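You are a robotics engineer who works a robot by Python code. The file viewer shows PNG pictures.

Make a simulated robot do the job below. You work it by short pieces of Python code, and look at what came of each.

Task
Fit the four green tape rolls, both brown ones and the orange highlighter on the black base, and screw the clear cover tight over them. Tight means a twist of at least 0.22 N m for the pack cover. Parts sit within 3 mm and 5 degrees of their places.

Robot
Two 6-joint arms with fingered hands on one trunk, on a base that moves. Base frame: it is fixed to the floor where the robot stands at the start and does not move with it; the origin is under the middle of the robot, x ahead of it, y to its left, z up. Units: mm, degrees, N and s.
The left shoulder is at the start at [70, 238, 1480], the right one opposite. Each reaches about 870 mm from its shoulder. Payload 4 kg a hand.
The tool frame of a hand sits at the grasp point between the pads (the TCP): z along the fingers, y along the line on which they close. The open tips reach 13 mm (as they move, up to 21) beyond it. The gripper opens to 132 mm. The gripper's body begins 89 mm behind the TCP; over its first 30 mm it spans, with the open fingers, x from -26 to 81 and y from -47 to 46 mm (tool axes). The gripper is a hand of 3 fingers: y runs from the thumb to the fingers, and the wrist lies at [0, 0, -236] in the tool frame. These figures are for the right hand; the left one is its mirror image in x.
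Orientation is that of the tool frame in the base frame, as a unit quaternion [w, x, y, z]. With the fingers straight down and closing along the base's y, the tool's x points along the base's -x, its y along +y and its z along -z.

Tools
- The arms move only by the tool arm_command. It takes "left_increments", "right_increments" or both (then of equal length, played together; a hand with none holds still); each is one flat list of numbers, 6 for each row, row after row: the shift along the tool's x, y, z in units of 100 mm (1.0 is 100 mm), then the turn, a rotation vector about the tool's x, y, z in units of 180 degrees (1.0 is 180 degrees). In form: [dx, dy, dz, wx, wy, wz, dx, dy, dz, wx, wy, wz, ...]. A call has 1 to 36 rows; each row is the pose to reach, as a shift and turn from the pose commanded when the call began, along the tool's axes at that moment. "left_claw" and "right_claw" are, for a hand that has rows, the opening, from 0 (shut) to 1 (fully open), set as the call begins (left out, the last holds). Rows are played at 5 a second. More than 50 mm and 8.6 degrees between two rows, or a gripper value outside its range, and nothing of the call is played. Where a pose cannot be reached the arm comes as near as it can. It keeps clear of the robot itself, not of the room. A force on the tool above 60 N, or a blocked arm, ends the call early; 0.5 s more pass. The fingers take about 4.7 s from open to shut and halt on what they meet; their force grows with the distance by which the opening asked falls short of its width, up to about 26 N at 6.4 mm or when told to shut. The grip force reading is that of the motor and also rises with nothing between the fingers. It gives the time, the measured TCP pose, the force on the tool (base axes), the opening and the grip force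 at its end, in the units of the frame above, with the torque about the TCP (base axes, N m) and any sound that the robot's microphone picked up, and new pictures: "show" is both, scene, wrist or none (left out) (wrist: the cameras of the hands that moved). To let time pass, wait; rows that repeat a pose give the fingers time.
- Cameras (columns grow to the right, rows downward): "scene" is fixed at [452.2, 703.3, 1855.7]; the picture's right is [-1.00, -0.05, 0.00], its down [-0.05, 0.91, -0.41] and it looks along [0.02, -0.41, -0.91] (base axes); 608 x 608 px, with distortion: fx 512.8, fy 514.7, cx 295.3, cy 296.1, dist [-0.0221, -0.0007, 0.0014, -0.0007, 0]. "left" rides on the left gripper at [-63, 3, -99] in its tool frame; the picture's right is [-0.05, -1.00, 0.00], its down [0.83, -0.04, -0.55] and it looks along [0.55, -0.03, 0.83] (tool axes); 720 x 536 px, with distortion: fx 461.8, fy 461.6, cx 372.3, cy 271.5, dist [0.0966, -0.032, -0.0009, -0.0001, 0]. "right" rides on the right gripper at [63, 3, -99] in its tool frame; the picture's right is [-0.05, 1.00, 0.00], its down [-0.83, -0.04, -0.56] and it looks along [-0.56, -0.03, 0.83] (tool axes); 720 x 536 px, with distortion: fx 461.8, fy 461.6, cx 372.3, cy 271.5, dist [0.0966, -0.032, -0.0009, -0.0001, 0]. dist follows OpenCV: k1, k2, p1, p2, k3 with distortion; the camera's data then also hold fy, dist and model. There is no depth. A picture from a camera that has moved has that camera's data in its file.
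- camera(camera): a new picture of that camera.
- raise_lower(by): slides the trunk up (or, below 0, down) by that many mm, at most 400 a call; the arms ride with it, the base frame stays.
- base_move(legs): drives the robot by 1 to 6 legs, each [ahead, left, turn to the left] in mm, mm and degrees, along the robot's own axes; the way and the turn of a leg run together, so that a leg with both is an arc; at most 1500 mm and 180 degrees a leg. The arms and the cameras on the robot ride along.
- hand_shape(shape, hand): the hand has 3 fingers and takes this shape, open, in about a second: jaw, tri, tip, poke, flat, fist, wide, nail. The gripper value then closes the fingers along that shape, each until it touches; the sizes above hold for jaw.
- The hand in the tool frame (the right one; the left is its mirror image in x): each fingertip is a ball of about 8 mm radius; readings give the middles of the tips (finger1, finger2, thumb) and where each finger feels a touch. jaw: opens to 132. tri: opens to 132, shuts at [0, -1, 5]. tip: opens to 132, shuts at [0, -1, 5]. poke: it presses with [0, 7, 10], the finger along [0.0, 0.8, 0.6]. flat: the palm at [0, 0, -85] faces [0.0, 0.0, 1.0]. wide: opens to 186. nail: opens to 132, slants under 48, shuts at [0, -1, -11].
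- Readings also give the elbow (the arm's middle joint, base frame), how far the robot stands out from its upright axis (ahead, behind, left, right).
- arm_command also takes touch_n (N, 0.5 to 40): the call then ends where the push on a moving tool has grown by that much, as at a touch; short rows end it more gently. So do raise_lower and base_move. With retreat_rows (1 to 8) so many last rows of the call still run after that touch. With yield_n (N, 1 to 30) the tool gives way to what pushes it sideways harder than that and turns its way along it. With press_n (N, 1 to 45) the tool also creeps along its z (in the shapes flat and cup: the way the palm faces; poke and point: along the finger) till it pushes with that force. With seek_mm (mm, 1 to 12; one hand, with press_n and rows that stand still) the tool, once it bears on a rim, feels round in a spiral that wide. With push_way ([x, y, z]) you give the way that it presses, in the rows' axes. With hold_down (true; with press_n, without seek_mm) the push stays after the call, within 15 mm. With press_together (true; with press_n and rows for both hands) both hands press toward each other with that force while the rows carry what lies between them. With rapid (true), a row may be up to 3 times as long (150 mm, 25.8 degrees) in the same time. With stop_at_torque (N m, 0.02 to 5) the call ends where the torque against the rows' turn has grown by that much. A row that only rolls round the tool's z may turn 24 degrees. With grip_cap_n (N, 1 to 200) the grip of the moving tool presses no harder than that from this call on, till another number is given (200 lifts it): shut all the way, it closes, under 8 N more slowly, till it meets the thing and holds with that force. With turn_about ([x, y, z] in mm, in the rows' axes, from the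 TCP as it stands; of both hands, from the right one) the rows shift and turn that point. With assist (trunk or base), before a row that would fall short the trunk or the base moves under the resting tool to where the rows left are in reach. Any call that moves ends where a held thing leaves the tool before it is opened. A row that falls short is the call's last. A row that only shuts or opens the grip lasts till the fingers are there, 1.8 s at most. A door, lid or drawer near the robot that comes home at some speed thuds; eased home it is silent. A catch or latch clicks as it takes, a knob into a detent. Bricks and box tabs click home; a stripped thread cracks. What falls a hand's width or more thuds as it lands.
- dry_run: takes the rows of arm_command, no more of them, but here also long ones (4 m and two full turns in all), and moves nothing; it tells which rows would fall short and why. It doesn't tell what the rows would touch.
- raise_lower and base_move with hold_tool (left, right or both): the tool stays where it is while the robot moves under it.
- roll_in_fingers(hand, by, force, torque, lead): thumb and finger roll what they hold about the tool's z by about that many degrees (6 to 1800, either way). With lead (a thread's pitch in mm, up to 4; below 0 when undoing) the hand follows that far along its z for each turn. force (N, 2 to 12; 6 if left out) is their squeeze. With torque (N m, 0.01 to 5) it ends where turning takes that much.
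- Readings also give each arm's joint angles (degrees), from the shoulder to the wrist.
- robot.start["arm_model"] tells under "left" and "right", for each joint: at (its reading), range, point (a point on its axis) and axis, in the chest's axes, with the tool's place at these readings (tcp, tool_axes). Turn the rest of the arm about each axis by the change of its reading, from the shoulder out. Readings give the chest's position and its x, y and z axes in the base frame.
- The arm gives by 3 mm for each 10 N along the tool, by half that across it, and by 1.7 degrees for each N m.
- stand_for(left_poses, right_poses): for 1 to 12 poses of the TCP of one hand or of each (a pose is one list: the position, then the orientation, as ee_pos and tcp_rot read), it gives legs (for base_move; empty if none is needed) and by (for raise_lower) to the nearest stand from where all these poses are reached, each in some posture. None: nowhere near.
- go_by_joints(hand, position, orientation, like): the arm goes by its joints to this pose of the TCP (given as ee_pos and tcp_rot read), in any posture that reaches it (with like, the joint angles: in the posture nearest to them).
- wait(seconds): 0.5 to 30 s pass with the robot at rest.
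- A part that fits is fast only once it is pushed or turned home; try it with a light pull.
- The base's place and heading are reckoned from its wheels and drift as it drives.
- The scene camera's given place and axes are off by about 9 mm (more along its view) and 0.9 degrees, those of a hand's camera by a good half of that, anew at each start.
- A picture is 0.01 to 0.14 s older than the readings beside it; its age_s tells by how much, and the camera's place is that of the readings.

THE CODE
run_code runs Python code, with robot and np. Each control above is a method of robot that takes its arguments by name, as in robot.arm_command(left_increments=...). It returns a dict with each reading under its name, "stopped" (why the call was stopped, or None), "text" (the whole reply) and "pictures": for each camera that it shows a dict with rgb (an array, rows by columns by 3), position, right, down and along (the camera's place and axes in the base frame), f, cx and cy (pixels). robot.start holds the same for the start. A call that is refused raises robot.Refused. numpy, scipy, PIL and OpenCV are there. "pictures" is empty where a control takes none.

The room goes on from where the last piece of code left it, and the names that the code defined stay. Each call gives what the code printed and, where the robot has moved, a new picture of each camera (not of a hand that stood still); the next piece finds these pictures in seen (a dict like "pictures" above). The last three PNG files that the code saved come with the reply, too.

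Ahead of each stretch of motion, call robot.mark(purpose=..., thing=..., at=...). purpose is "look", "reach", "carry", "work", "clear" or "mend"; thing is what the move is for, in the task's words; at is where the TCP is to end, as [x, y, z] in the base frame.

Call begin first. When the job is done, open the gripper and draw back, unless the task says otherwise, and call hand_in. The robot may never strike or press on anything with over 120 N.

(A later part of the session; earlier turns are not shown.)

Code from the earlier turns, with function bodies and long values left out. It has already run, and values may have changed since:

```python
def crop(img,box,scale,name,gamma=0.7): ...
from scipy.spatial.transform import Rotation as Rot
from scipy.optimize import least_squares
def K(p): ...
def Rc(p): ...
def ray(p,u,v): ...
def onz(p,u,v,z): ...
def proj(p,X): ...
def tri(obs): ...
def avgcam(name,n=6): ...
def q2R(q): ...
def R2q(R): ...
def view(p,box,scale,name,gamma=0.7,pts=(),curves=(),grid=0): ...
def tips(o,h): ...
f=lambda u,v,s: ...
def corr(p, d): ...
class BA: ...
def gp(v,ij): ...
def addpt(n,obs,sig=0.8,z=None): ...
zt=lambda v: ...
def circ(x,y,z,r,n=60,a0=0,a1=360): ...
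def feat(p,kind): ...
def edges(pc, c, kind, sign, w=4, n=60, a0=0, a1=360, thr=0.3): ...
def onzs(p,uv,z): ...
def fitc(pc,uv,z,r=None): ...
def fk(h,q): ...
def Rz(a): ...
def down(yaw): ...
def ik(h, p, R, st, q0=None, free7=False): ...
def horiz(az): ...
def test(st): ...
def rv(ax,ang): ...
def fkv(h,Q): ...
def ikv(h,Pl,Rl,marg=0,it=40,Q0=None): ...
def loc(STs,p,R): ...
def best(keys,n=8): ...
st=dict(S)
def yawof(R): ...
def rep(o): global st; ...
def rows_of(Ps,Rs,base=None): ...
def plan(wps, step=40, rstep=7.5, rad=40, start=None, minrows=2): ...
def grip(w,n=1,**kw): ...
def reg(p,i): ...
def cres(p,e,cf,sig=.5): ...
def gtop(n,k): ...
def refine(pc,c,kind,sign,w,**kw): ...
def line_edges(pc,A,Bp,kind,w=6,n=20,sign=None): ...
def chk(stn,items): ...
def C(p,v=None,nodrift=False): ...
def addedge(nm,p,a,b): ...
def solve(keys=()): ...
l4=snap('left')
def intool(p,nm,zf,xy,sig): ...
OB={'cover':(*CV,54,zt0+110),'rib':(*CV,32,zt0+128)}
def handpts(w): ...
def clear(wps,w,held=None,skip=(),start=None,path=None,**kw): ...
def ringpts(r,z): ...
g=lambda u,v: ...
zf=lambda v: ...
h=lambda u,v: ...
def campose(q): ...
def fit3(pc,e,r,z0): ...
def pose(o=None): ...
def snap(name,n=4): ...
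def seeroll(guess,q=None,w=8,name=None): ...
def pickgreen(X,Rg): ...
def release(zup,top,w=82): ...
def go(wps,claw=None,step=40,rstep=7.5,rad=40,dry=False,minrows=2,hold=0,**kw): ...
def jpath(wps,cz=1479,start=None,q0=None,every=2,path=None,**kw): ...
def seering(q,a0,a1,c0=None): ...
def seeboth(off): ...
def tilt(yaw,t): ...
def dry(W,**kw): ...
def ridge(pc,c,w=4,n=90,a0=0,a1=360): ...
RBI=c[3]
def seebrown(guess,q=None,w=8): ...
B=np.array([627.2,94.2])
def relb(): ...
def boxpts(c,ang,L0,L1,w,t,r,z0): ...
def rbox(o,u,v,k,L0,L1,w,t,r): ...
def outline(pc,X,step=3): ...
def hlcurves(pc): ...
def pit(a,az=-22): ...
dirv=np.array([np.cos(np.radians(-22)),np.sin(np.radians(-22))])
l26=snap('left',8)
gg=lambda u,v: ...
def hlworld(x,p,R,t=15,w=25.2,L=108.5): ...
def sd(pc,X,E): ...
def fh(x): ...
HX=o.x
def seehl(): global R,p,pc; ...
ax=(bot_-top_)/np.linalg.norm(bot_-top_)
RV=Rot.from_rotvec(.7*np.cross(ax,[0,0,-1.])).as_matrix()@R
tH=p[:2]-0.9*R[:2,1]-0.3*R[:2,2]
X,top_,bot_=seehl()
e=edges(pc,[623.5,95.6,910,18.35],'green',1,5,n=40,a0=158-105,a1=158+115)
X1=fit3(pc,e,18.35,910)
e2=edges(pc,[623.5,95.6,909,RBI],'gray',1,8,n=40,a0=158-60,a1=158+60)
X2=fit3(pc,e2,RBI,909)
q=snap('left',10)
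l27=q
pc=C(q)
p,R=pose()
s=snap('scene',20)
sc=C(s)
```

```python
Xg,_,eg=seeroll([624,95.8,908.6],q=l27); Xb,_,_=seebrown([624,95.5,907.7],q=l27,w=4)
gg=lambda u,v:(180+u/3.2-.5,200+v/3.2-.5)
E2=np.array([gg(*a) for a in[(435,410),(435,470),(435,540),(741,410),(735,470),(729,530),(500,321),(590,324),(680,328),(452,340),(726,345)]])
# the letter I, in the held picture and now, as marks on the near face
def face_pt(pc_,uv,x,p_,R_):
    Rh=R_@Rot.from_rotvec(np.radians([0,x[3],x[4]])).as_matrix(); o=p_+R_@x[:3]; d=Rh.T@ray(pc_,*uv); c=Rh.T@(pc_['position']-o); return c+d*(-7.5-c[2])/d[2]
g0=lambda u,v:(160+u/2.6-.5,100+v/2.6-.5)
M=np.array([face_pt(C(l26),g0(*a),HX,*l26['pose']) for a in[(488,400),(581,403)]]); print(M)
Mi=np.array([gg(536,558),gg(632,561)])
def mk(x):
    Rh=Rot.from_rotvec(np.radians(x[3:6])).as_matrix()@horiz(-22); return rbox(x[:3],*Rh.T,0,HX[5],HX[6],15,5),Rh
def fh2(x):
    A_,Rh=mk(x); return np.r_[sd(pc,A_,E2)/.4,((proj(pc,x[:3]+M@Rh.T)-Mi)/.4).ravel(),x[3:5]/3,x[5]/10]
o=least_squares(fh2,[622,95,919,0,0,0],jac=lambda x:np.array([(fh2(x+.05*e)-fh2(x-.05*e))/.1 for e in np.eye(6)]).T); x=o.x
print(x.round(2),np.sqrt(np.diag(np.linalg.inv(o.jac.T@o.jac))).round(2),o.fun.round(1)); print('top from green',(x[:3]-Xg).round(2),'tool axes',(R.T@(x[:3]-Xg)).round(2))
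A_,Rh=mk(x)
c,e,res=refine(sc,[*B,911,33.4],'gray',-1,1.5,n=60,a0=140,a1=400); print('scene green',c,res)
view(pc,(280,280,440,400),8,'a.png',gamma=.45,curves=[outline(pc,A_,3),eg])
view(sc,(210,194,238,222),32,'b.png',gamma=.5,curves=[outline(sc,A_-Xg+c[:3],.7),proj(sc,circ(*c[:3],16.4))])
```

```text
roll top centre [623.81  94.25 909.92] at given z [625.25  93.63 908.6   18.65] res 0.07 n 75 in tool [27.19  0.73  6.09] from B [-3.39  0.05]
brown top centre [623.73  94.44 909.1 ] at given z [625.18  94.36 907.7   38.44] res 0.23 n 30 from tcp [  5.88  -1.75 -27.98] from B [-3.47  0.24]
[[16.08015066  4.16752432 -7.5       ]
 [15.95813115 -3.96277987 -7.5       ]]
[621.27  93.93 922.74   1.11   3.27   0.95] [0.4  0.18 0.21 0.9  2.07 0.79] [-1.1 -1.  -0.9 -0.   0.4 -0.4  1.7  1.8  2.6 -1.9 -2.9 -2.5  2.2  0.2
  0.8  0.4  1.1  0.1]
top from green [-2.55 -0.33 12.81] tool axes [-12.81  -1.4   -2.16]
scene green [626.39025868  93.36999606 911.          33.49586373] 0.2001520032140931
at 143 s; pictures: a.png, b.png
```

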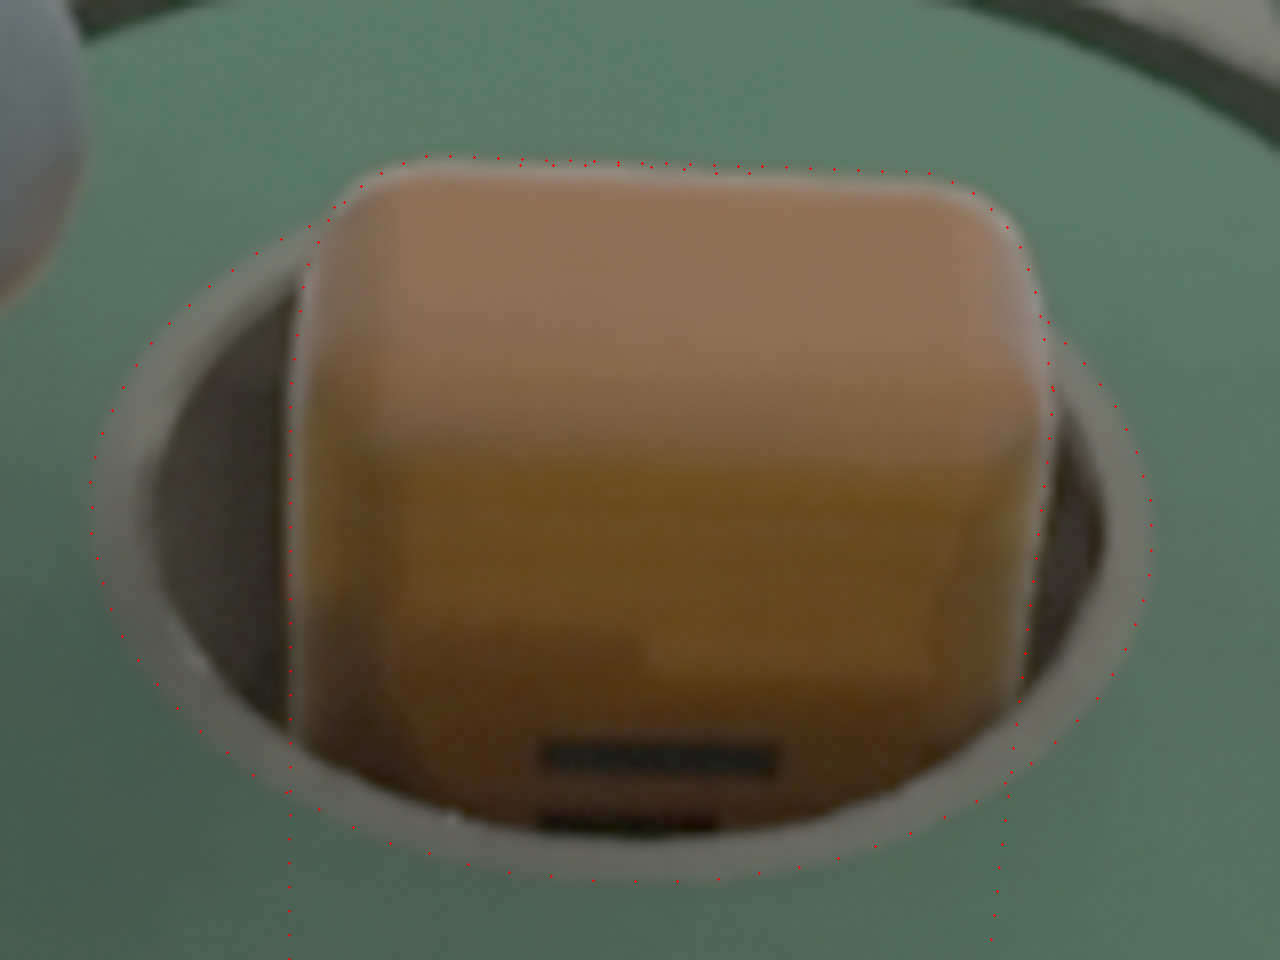

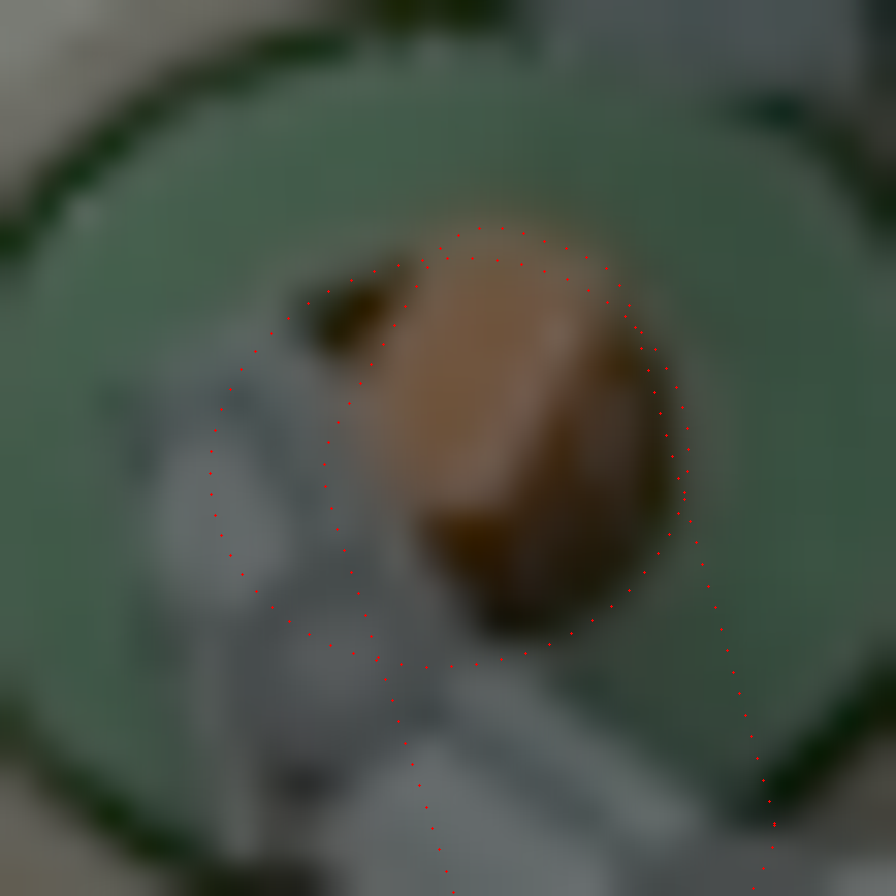

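```python
p,R=pose(); OB['hl']=(*B,15,924)
W=[([p[0],p[1],962],pit(90)),([p[0]+2,p[1],972],pit(60)),([B[0]-3,B[1]+1,960],pit(28))]
clear(W,36); Q=jpath(W,every=2)
robot.mark(purpose='clear',thing='orange highlighter',at=[float(B[0]-3),float(B[1]+1),960])
go(W,step=25,rad=8)
l28=snap('left',16); pc=C(l28); s28=snap('scene',30); sc=C(s28)
Xg,_,eg=seeroll([*B,911],q=l28); u,v=proj(pc,Xg)[0].astype(int)
view(pc,(u-70,v-70,u+70,v+70),8,'a.png',gamma=.4,curves=[eg],grid=10)
view(sc,(210,194,238,222),32,'b.png',gamma=.5,grid=2)
```

```text
clear {'stack': (5, [618.0, 96.0, 941.0]), 'hl': (2, [618.0, 96.0, 941.0]), 'wall': 234}
   1 [618.  96. 951.] [-33.  -0.  78.   0.  45.  90.] 0.0
   3 [619.  96. 965.] [-39.  -0.  95.   0.  24.  89.] 0.0
   5 [620.  96. 969.] [-43.  -0. 109. -10.  -1. 100.] 0.0
   7 [621.  96. 968.] [-41.  -0. 118.  -0. -27.  91.] 0.0
   9 [623.  95. 963.] [-34.   0. 122.  -0. -52.  90.] 0.0
   11 [624.  95. 960.] [-29.   0. 121.   0. -65.  90.] 0.0
rows 11 min [-43.  -0.  78. -10. -65.  89.] max [-29.   0. 122.   1.  45. 100.] err 0.0
stop: None | p [623.84468265  96.00858688 961.09359796] yaw -22.0 zaxis [ 0.433 -0.174 -0.884] | w 35.8 ff 0.0 F [0.8, 0.8, 0.0] T [-0.01, 0.01, -0.02] 
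  tips [[-12.3, 26.1, 4.7], [11.7, 26.2, 6.1], [-0.1, -26.9, 2.9]] q [-29.0, 0.4, 0.0, 121.6, 0.1, -64.6, 90.6] chest [194.8, 13.7, 1479.3] t 146.1
   ["left joints allow a turn about the tool's z of: [260.0, -80.0]"]
roll top centre [625.21  94.08 912.46] at given z [625.14  94.08 911.    18.51] res 0.01 n 90 in tool [20.95 -1.3  43.93] from B [-1.99 -0.12]
at 146 s; pictures: scene, left, a.png, b.png
```

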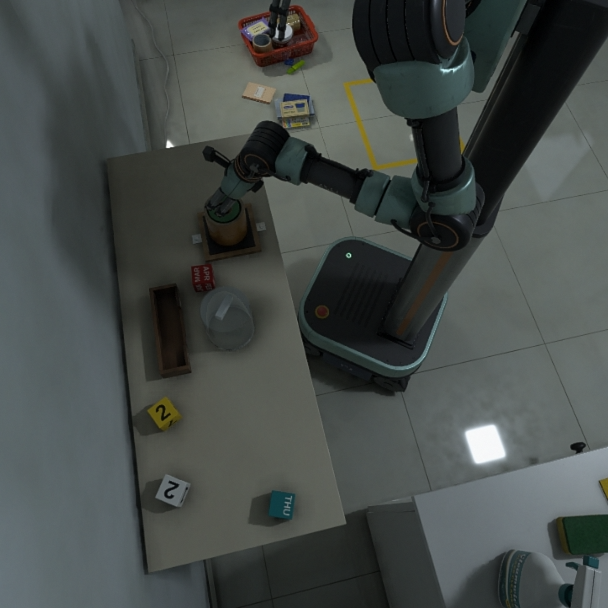

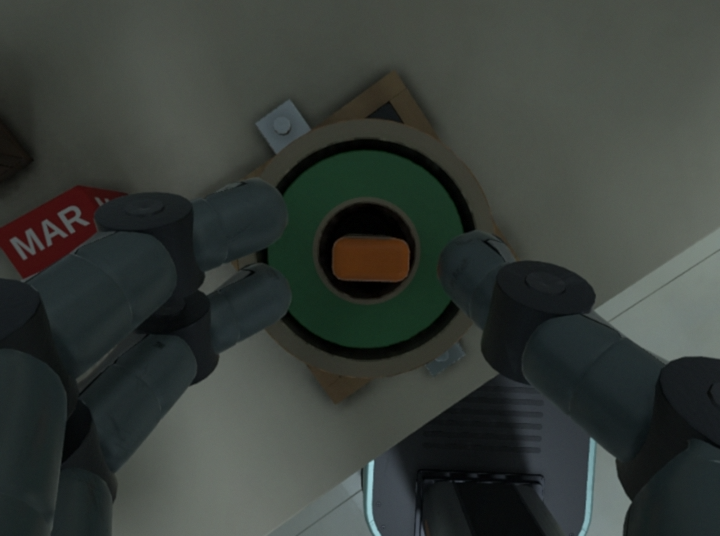

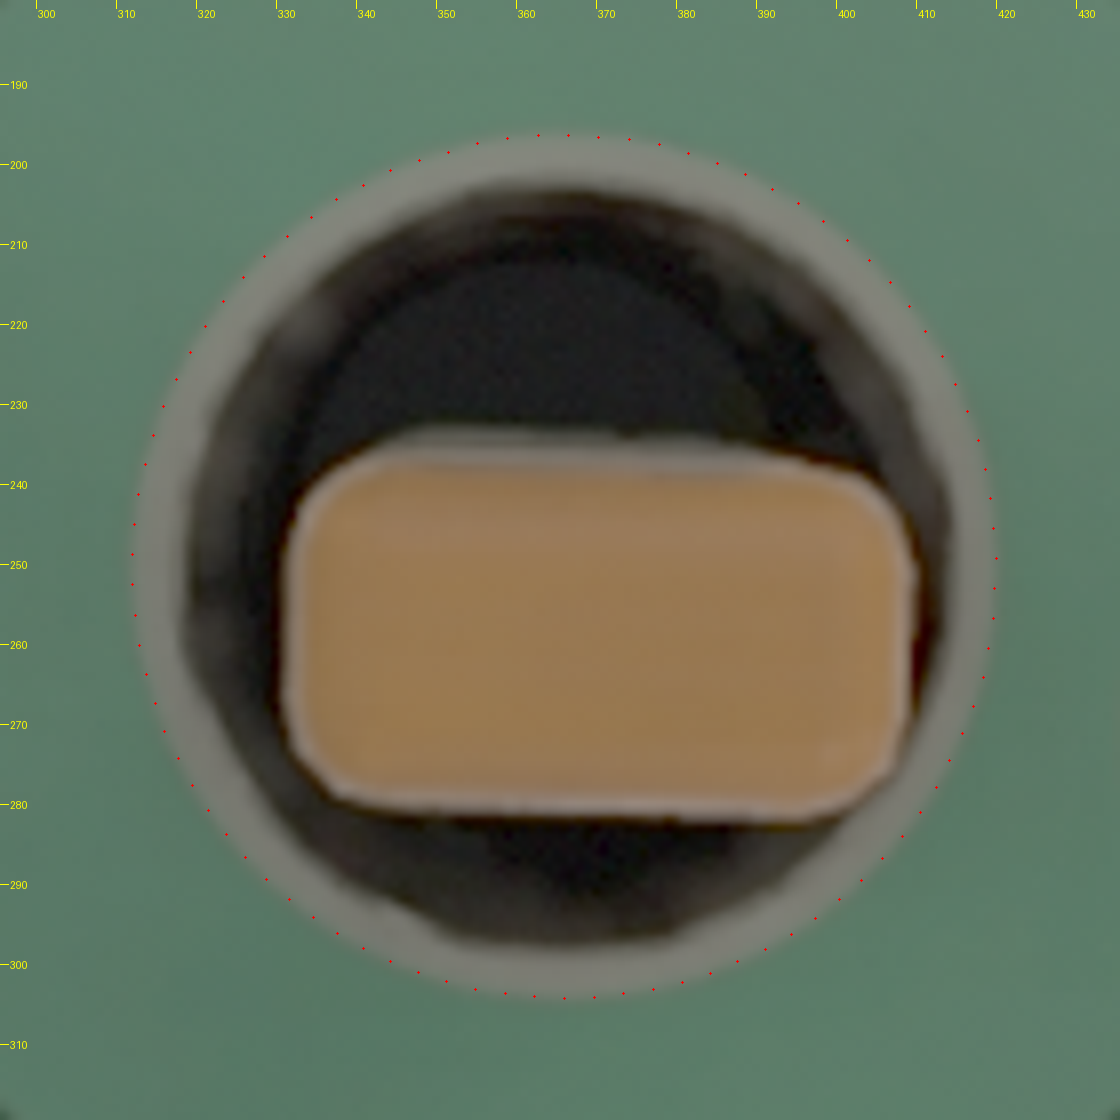

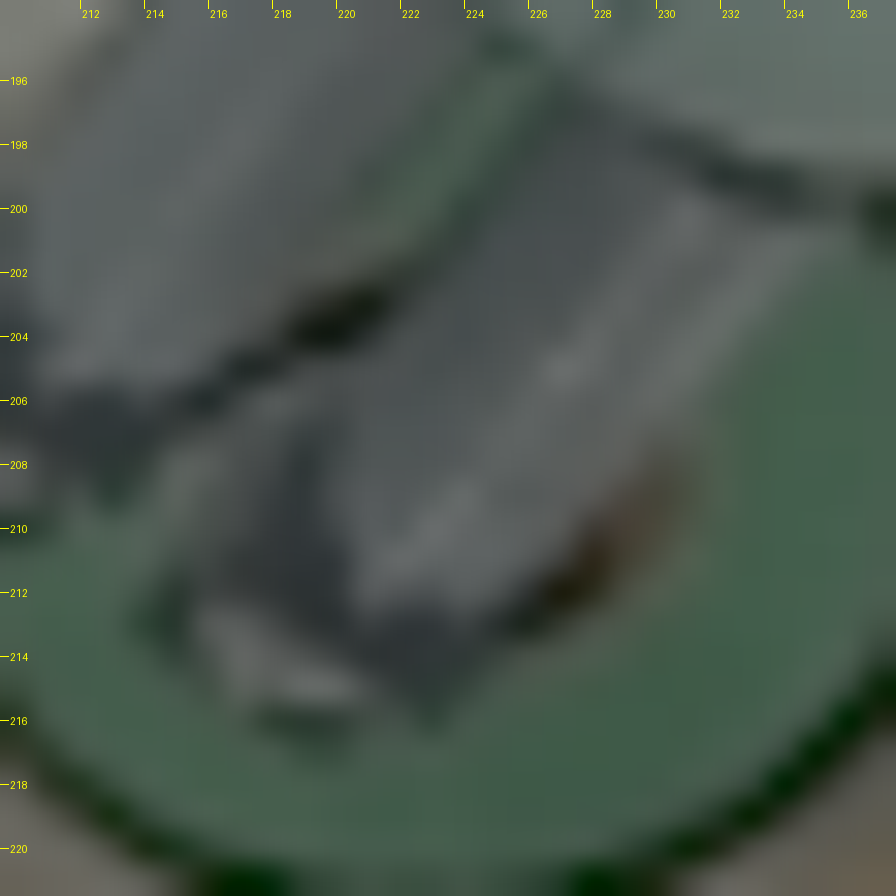

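```python
fw=np.array([*dirv,0]); lt=np.array([-dirv[1],dirv[0],0]); zg=Xg[2]
def rel(u,v,z): d=onz(pc,u,v,z)-Xg; return np.array([d@fw,d@lt]).round(2)
print('top centre',rel(370.2,259,zg+7.5),'far',rel(370,236,zg+7.5),'near',rel(370,281.3,zg+7.5),'left',rel(330.5,258,zg+7.5),'right',rel(409.7,259,zg+7.5))
zb=zg-98.5
print('cap far face at bottom',rel(365,233,zb+3.5),'if it is the cap top edge',rel(365,233,zb+32),'floor circle far',rel(364,211.6,zb))
print('frame corners',rel(391.5,69.5,zb-.5),rel(337,404,zb-.5))
print('nadir',proj(pc,pc['position']-[0,0,100]))
q=dict(pc); q['rgb']=np.clip(pc['rgb']*12,0,255); view(q,(315,200,420,300),10,'a.png',gamma=.6,grid=10)
```

```text
top centre [-2.15 -1.22] far [ 5.28 -0.86] near [-9.44 -1.45] left [-2.33 11.63] right [ -1.66 -14.06]
cap far face at bottom [ 4.96 -0.77] if it is the cap top edge [ 5.3  -0.33] floor circle far [16.56  0.18]
frame corners [ 90.88 -11.48] [-92.55  11.21]
nadir [[358.19503825 227.11221504]]
at 146 s; pictures: a.png
```

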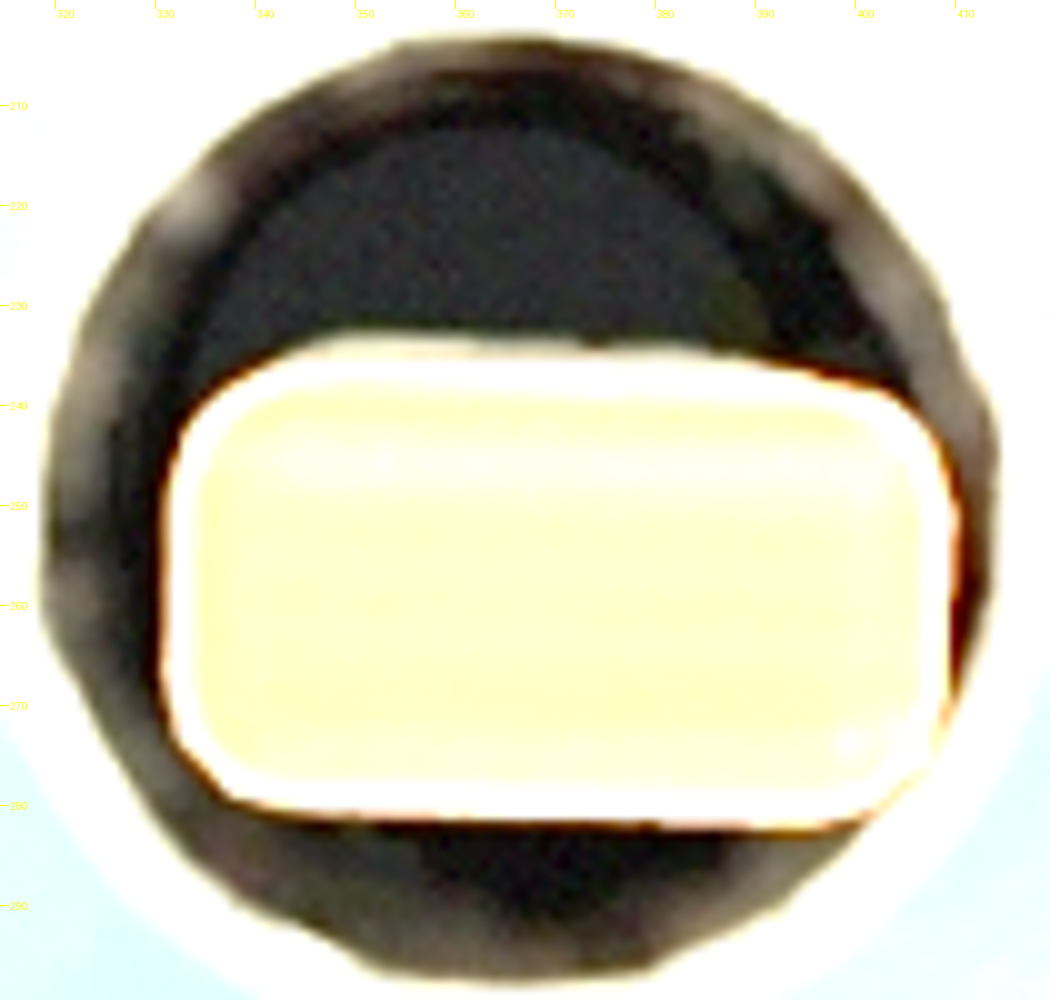

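```python
R7=down(-22)@Rot.from_euler('x',-2,degrees=True).as_matrix(); print(R7[:,1])
Hc=np.array([626.0,94.2,0])-2.15*fw-1.2*lt; t7=(Hc-R7@[0,0,4.7])[:2]
robot.mark(purpose='mend',thing='orange highlighter, off centre in the core',at=[float(t7[0]),float(t7[1]),926])
go([([*t7,950],R7),([*t7,932],R7)],step=10,rad=6)
q=snap('left',8); Xg,_,eg=seeroll([*B,911.5],q=q); p,R=pose(); print('highlighter from tips',R.T@(Xg-2.15*fw-1.2*lt+[0,0,9]-p))
```

```text
[0.37437839 0.92661904 0.0348995 ]
stop: None | p [625.17548603  92.44886083 931.27911462] yaw -22.1 zaxis [ 0.014  0.032 -0.999] | w 35.8 ff 0.1 F [0.1, -0.7, 0.3] T [0.01, 0.0, -0.01] 
  tips [[-12.3, 26.1, 4.7], [11.7, 26.2, 6.1], [-0.1, -26.9, 2.9]] q [-8.5, -1.9, 0.0, 105.5, -3.9, -96.8, 89.5] chest [194.5, 13.1, 1479.4] t 148.0
   ["left joints allow a turn about the tool's z of: [260.0, -80.0]"]
roll top centre [627.17  92.81 911.99] at given z [626.92  92.91 911.5   18.42] res 0.02 n 87 in tool [-1.69  0.4  19.31] from B [-0.03 -1.39]
highlighter from tips [ 0.44918812 -0.48138218 10.27336158]
at 148 s; pictures: scene, left
```

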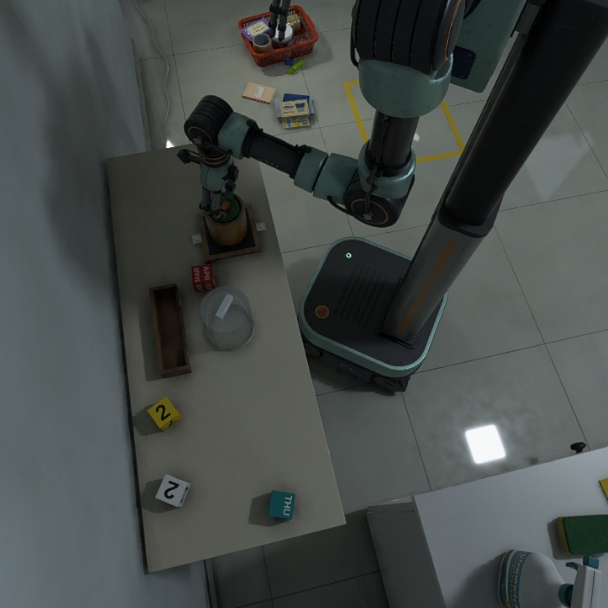

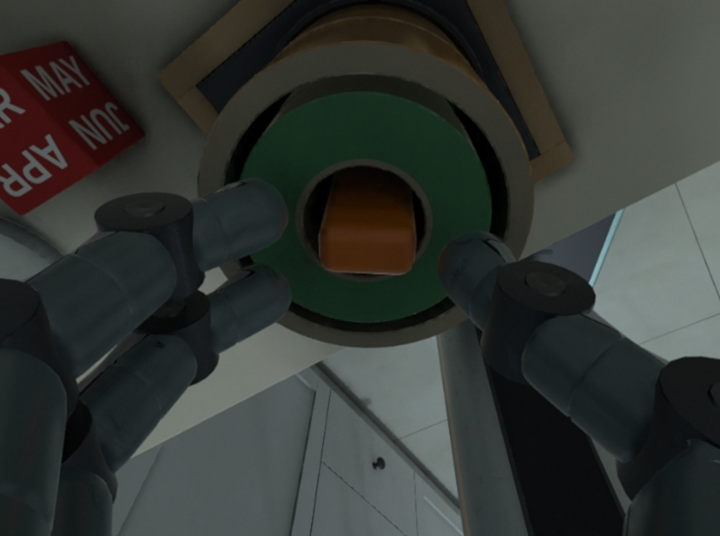

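```python
p,R=pose()
rows=rows_of([p+[0,0,-dz] for dz in(2,4,5.5,7,8.5,7.5)],[R]*6)
rep(robot.arm_command(left_increments=rows,touch_n=1.0,retreat_rows=1))
if 'left_touch' not in st['text']:
    grip(19,grip_cap_n=3.5)
def seetop():
    global pc,p,R
    q=snap('left',10); pc=C(q); Xg,_,eg=seeroll([*B,911.5],q=q); p,R=pose()
    A_=rbox(Xg+[0,0,12.6],*horiz(-22).T,0,15,25.2,15,5)
    view(pc,(250,150,490,340),5,'a.png',gamma=.45,curves=[outline(pc,A_,3),eg]); return Xg,q
Xg,q=seetop()
```

```text
stop: stopped in row 6 (left hand): the force on the tool changed by as much as was asked; the commanded pose now lies on the row's line, as far along as the tool got | p [624.86371616  94.57669001 923.8035821 ] yaw -22.1 zaxis [ 0.013  0.031 -0.999] | w 35.8 ff 0.2 F [1.2, -0.9, 2.3] T [-0.09, -0.01, 0.01] 
  tips [[-12.3, 26.1, 4.7], [11.7, 26.2, 6.1], [-0.1, -26.9, 2.9]] q [-8.7, -1.7, 0.0, 104.4, -3.6, -95.5, 89.6] chest [194.0, 13.2, 1479.4] t 149.7
   ['left_touch: [-, -, [-0.6, -30.7, 13.9]]', "left joints allow a turn about the tool's z of: [260.0, -80.0]", "stopped in row 6 (left hand): the force on the tool changed by as much as was asked; the commanded pose now lies on the row's line, as far along as the tool got"]
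roll top centre [627.46  94.61 911.31] at given z [627.54  94.57 911.5   18.31] res 0.03 n 85 in tool [-2.38  0.59 12.52] from B [0.26 0.41]
at 150 s; pictures: scene, left, a.png
```

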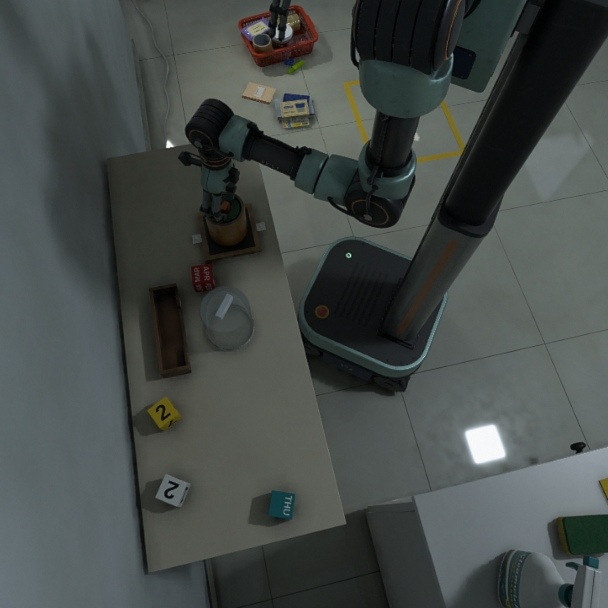

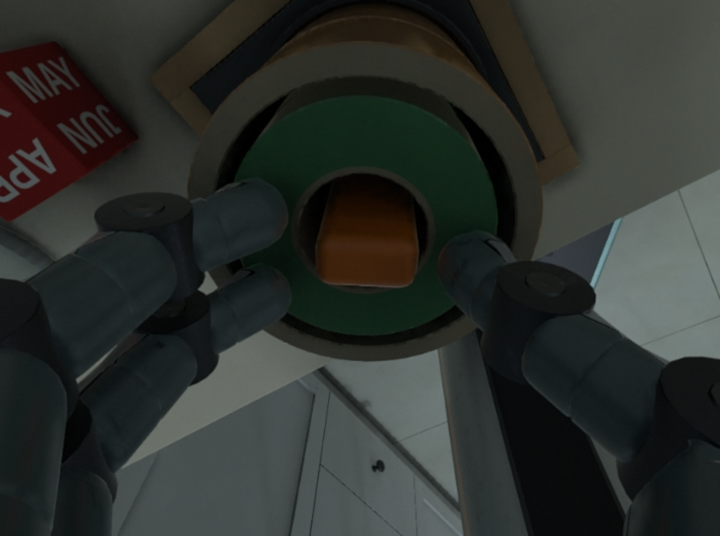

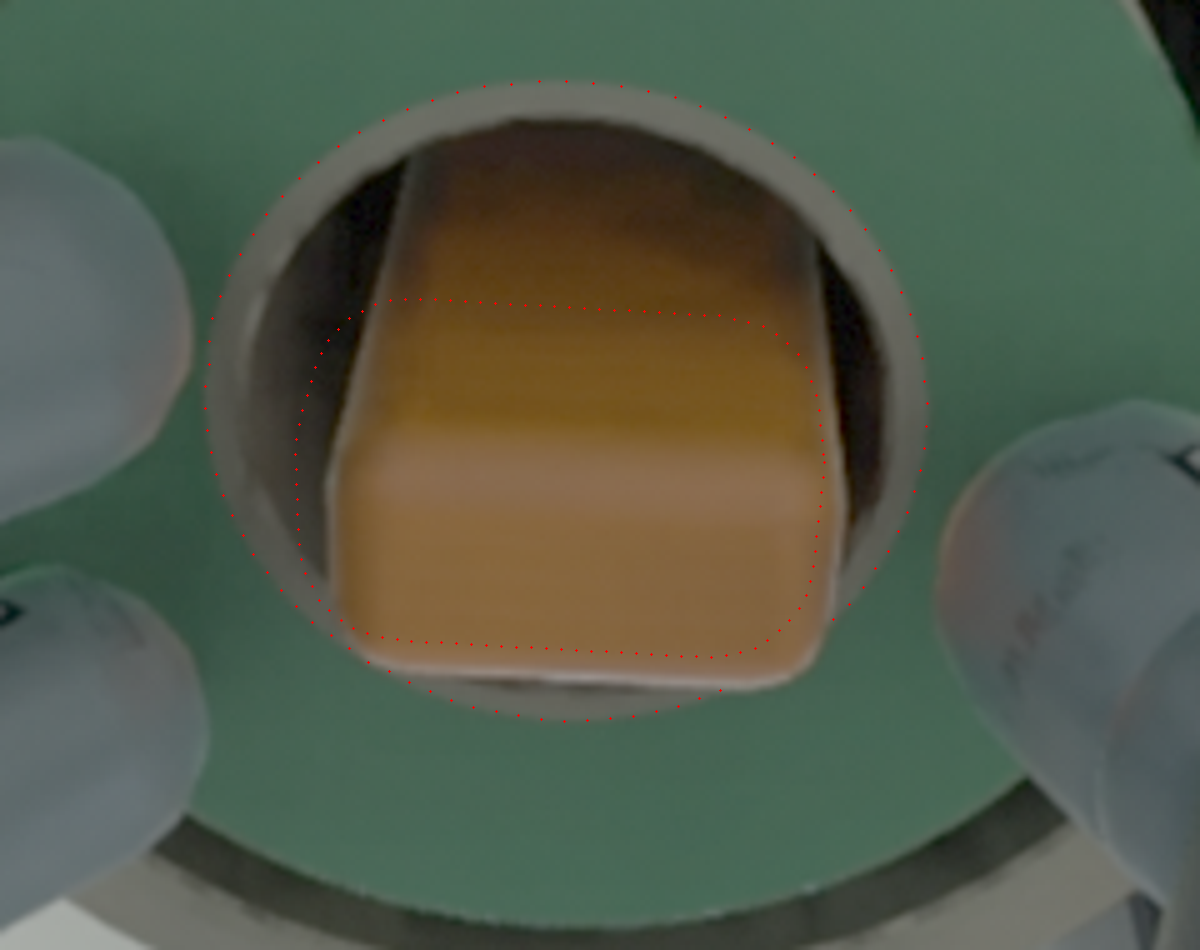

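```python
go([(p+[0,0,1.9],R)],step=2)
if 'left_touch' not in st['text']:
    grip(19,grip_cap_n=3.5)
Xg,q=seetop()
```

```text
stop: None | p [623.77852795  93.54643053 925.18382629] yaw -22.2 zaxis [ 0.013  0.033 -0.999] | w 35.7 ff 0.1 F [0.3, 0.1, 0.4] T [-0.02, -0.03, -0.05] 
  tips [[-12.3, 26.1, 4.7], [11.7, 26.2, 6.1], [-0.1, -26.9, 2.9]] q [-8.7, -2.0, 0.0, 104.8, -3.9, -95.9, 89.5] chest [194.1, 13.3, 1479.4] t 150.8
   ["left joints allow a turn about the tool's z of: [260.0, -80.0]"]
stop: None | p [623.90943626  93.56092492 925.26915132] yaw -22.2 zaxis [ 0.013  0.033 -0.999] | w 21.1 ff 4.1 F [0.2, -0.5, 0.8] T [0.02, -0.01, 0.0] 
  tips [[-11.9, 17.2, 5.6], [12.0, 17.6, 4.6], [0.2, -17.9, 2.9]] q [-8.7, -2.0, 0.0, 104.8, -3.9, -95.9, 89.5] chest [194.1, 13.3, 1479.4] t 152.2
   ['left_mean force: [-0.12, 0.13, 0.15]', 'left_touch: [[-7.1, 12.3, 8.2], [6.0, 12.0, 7.3], [0.5, -11.2, 6.3]]', "left joints allow a turn about the tool's z of: [260.0, -80.0]"]
roll top centre [626.55  93.97 910.78] at given z [626.9   93.79 911.5   18.21] res 0.02 n 59 in tool [-2.3   0.86 14.53] from B [-0.65 -0.23]
at 152 s; pictures: scene, left, a.png
```

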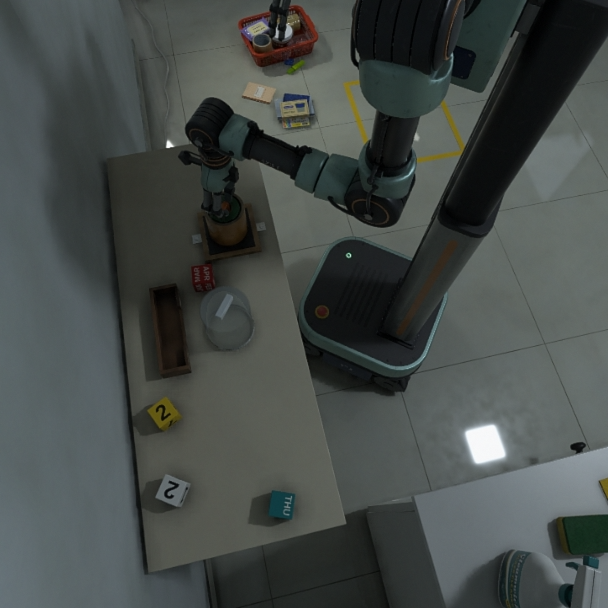

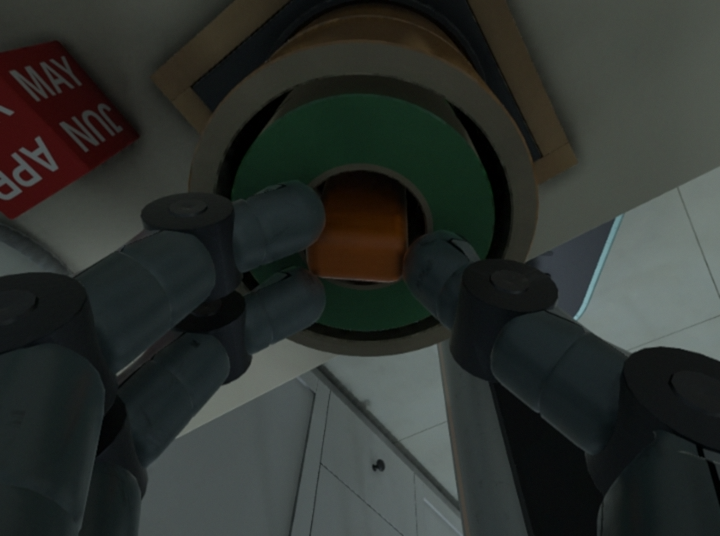

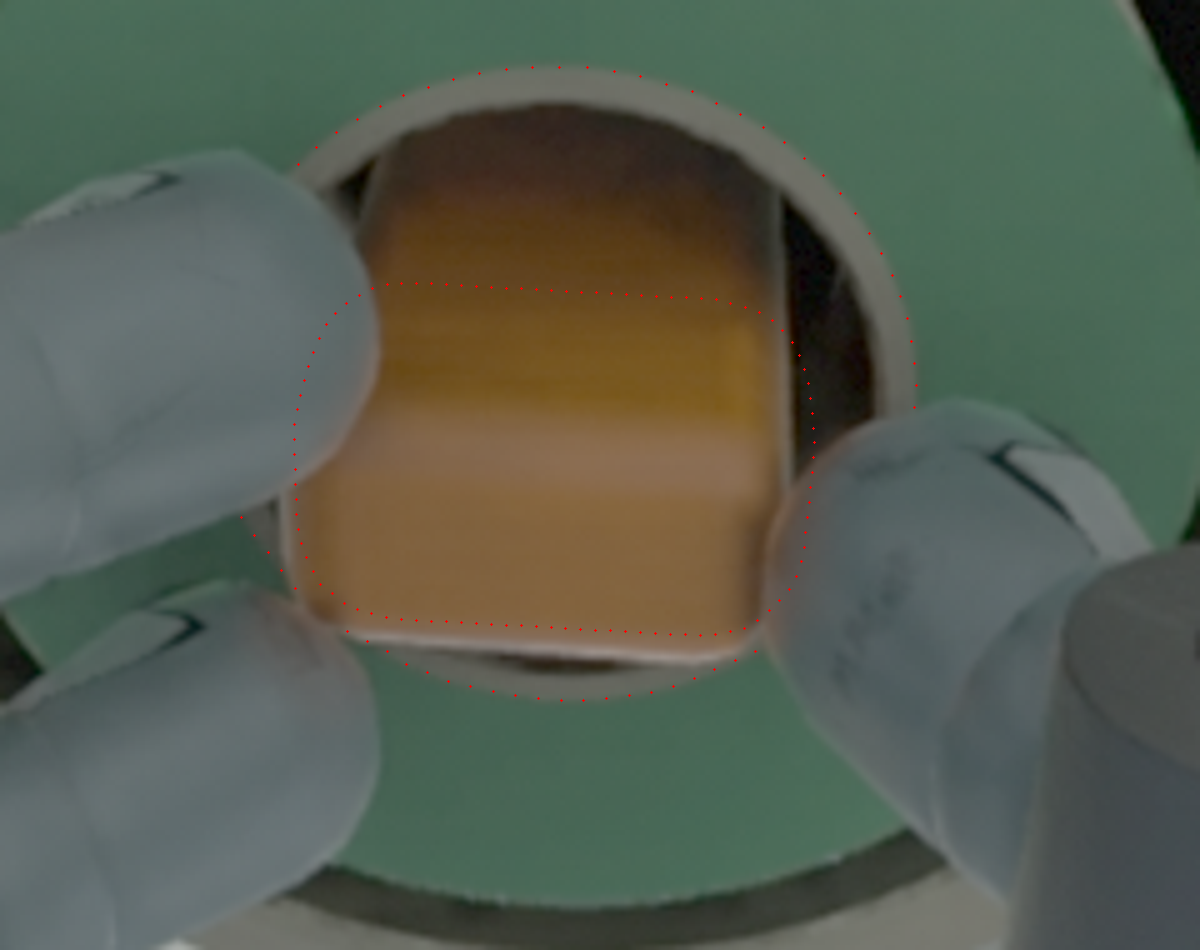

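```python
d=2.2*fw+0.5*lt; k=np.array([0,0,1.])
rep(robot.arm_command(left_increments=rows_of([p+1.2*k,p+2.4*k+.1*d,p+2.4*k+.6*d,p+2.2*k+d,p+1*k+d,p+.2*k+d],[R]*6)))
Xg,q=seetop()
```

```text
stop: None | p [626.94029112  93.29636861 927.84228214] yaw -22.2 zaxis [ 0.015  0.034 -0.999] | w 18.6 ff 1.1 F [-0.1, 0.0, 3.7] T [0.05, -0.04, 0.01] 
  tips [[-11.4, 15.3, 5.1], [11.7, 15.2, 3.9], [0.0, -16.3, 3.3]] q [-8.2, -1.7, 0.0, 104.6, -3.7, -96.2, 89.6] chest [194.9, 13.2, 1479.7] t 153.9
   ['left_touch: [[-7.1, 11.7, 9.6], [6.6, 12.2, 8.9], [-0.4, -11.2, 7.9]]', "left joints allow a turn about the tool's z of: [260.0, -80.0]"]
roll top centre [626.72  93.75 911.66] at given z [626.63  93.77 911.5   18.35] res 0.02 n 50 in tool [ 0.41 -0.26 16.18] from B [-0.48 -0.45]
at 154 s; pictures: scene, left, a.png
```

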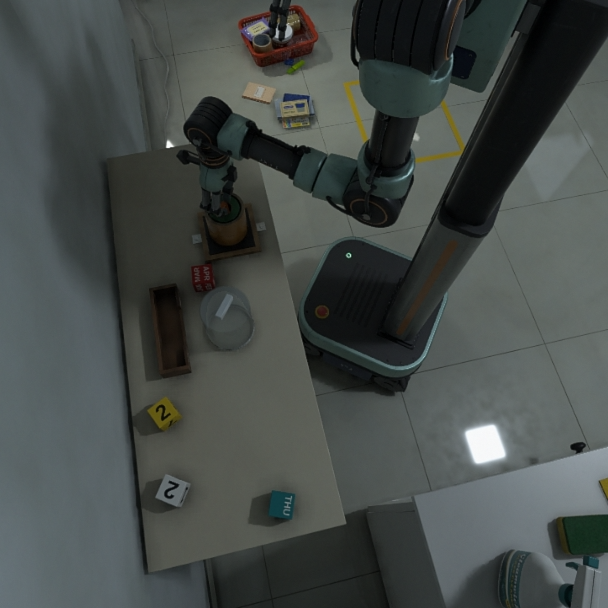

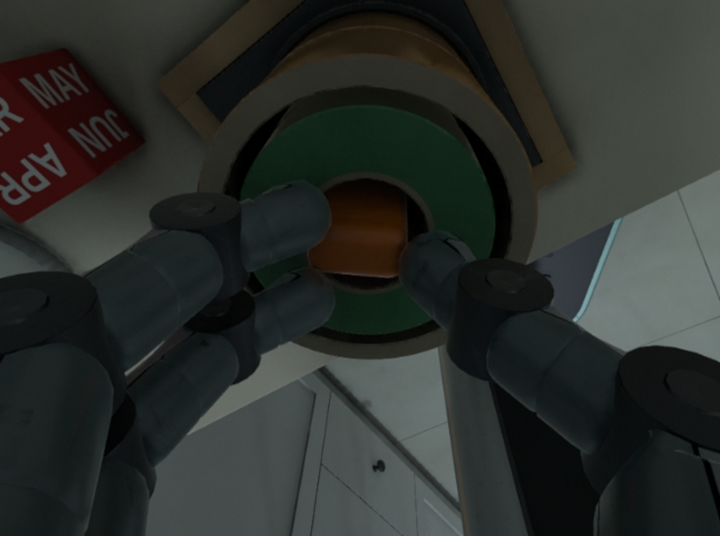

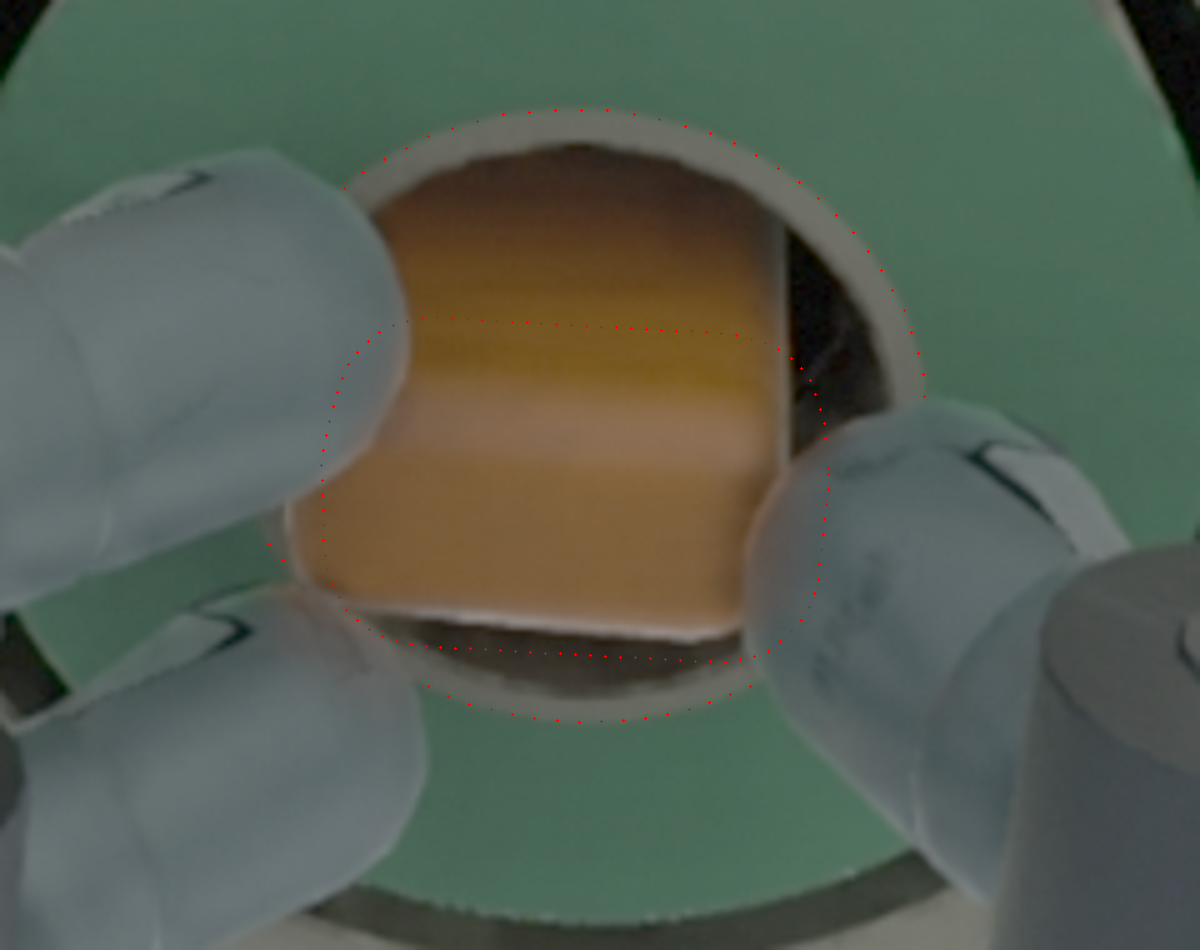

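```python
grip(36)
Xg,q=seetop()
```

```text
stop: None | p [627.14006086  93.78998528 925.3752356 ] yaw -22.2 zaxis [ 0.014  0.032 -0.999] | w 36.8 ff 0.0 F [-0.4, 0.3, -0.5] T [-0.01, -0.01, -0.01] 
  tips [[-12.5, 26.3, 5.2], [12.2, 25.3, 5.5], [0.2, -26.9, 4.5]] q [-8.2, -1.7, 0.0, 104.4, -3.7, -96.0, 89.6] chest [195.3, 13.4, 1479.7] t 155.2
   ['left_mean force: [-0.26, -0.19, 1.22]', "left joints allow a turn about the tool's z of: [260.0, -80.0]"]
roll top centre [627.12  93.96 910.66] at given z [627.55  93.77 911.5   18.19] res 0.02 n 90 in tool [ 0.1  -0.36 14.71] from B [-0.08 -0.24]
at 155 s; pictures: scene, left, a.png
```

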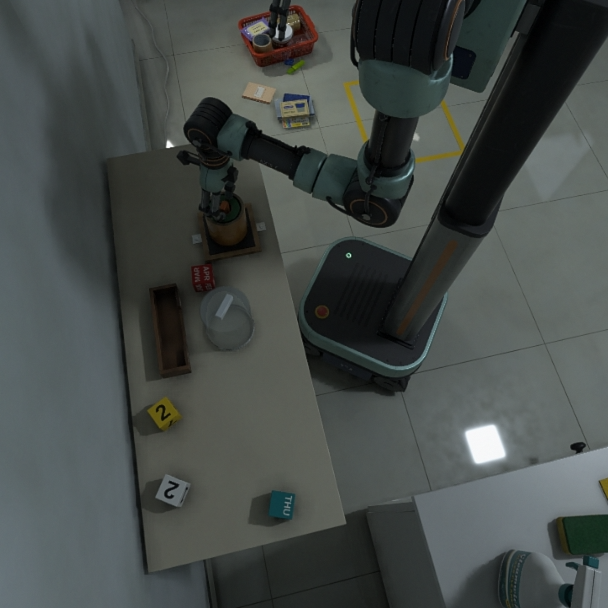

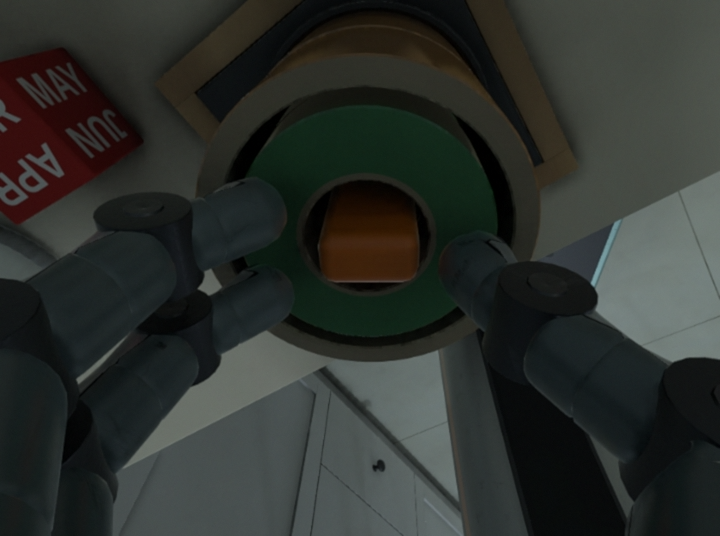

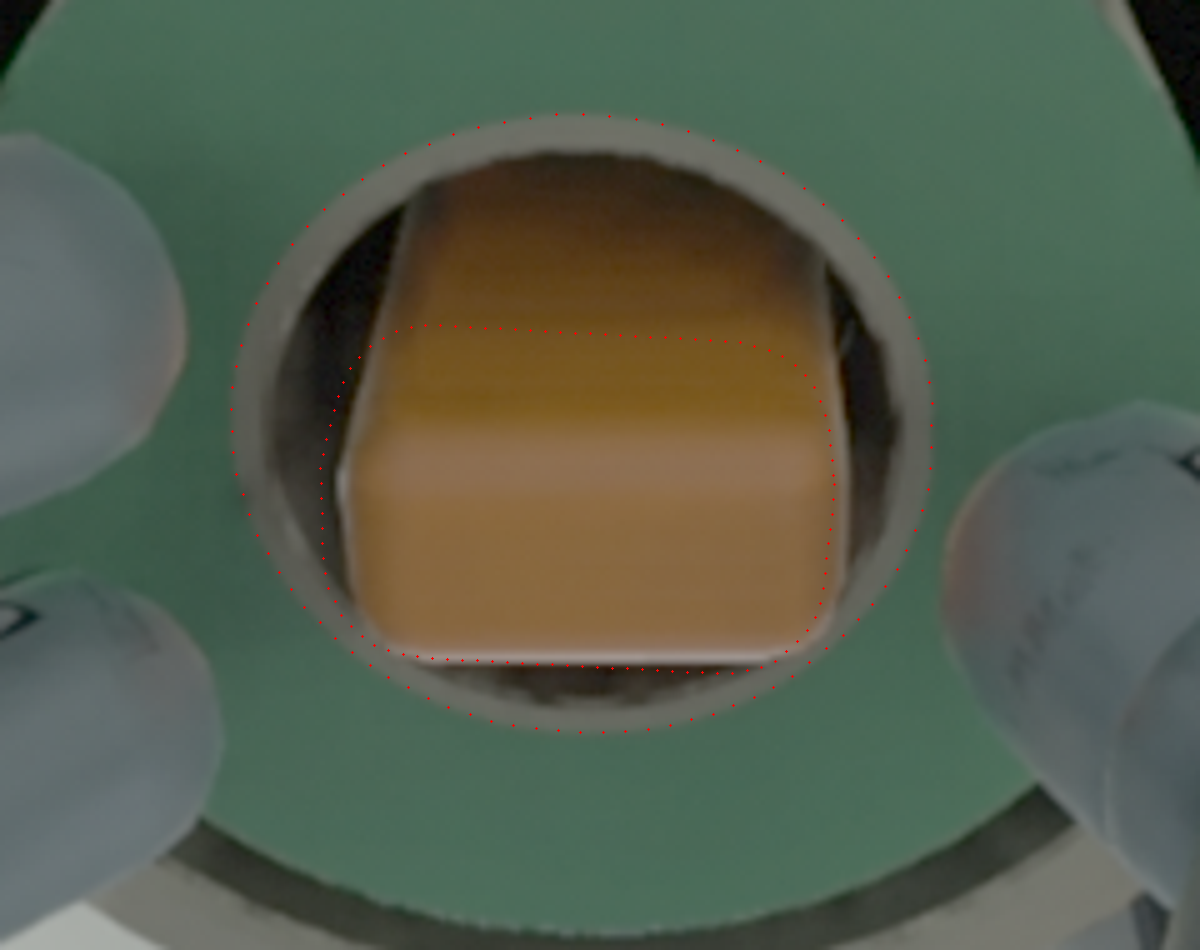

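```python
p,R=pose(); robot.mark(purpose='clear',thing='orange highlighter',at=[float(p[0]),float(p[1]),958])
go([([p[0],p[1],958],down(-22))],step=12,claw=70)
l29=snap('left',10); pc=C(l29); Xg,_,eg=seeroll([*B,911.5],q=l29); Xb,_,_=seebrown([*B,910.5],q=l29,w=4)
A_=rbox(Xg+[0,0,12.6],*horiz(-22).T,0,15,25.2,15,5)
view(pc,(230,30,500,320),4,'a.png',gamma=.45,curves=[outline(pc,A_,3),eg])
sc=C(s28); CV=onz(sc,230.3,326.5,800.5)[:2]; print(CV)
q=dict(sc); q['rgb']=np.clip((sc['rgb']-40)*3.2,0,255)
view(q,(192,278,264,356),14,'b.png',gamma=1,curves=[proj(sc,circ(*CV,z,r)) for z,r in((800.5,53),(912,51))],grid=5)
pc4=C(l4); view(pc4,(410,300,720,536),4.5,'c.png',gamma=.5,curves=[proj(pc4,circ(*CV,z,r,120)) for z,r in((800.5,53),(812.5,53))])
```

```text
stop: None | p [626.84002595  92.64768192 958.09479648] yaw -21.8 zaxis [ 0.003  0.003 -1.   ] | w 69.7 ff 0.0 F [-0.3, 0.0, -0.2] T [-0.01, 0.04, -0.01] 
  tips [[-12.2, 43.0, 5.0], [11.7, 42.3, 5.2], [-0.3, -43.6, 5.4]] q [-7.9, -0.2, 0.0, 110.0, -0.3, -101.9, 90.5] chest [195.4, 13.4, 1479.7] t 156.7
   ["left joints allow a turn about the tool's z of: [260.0, -80.0]"]
roll top centre [627.16  93.18 911.64] at given z [627.1   93.2  911.5   18.35] res 0.02 n 90 in tool [-3.000e-02  4.600e-01  4.646e+01] from B [-0.04 -1.02]
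brown top centre [626.61  93.26 910.18] at given z [626.75  93.22 910.5   37.69] res 0.04 n 86 from tcp [ -0.23   0.61 -47.91] from B [-0.59 -0.94]
[601.50728059 328.28567406]
at 157 s; pictures: scene, left, a.png, b.png, c.png
```

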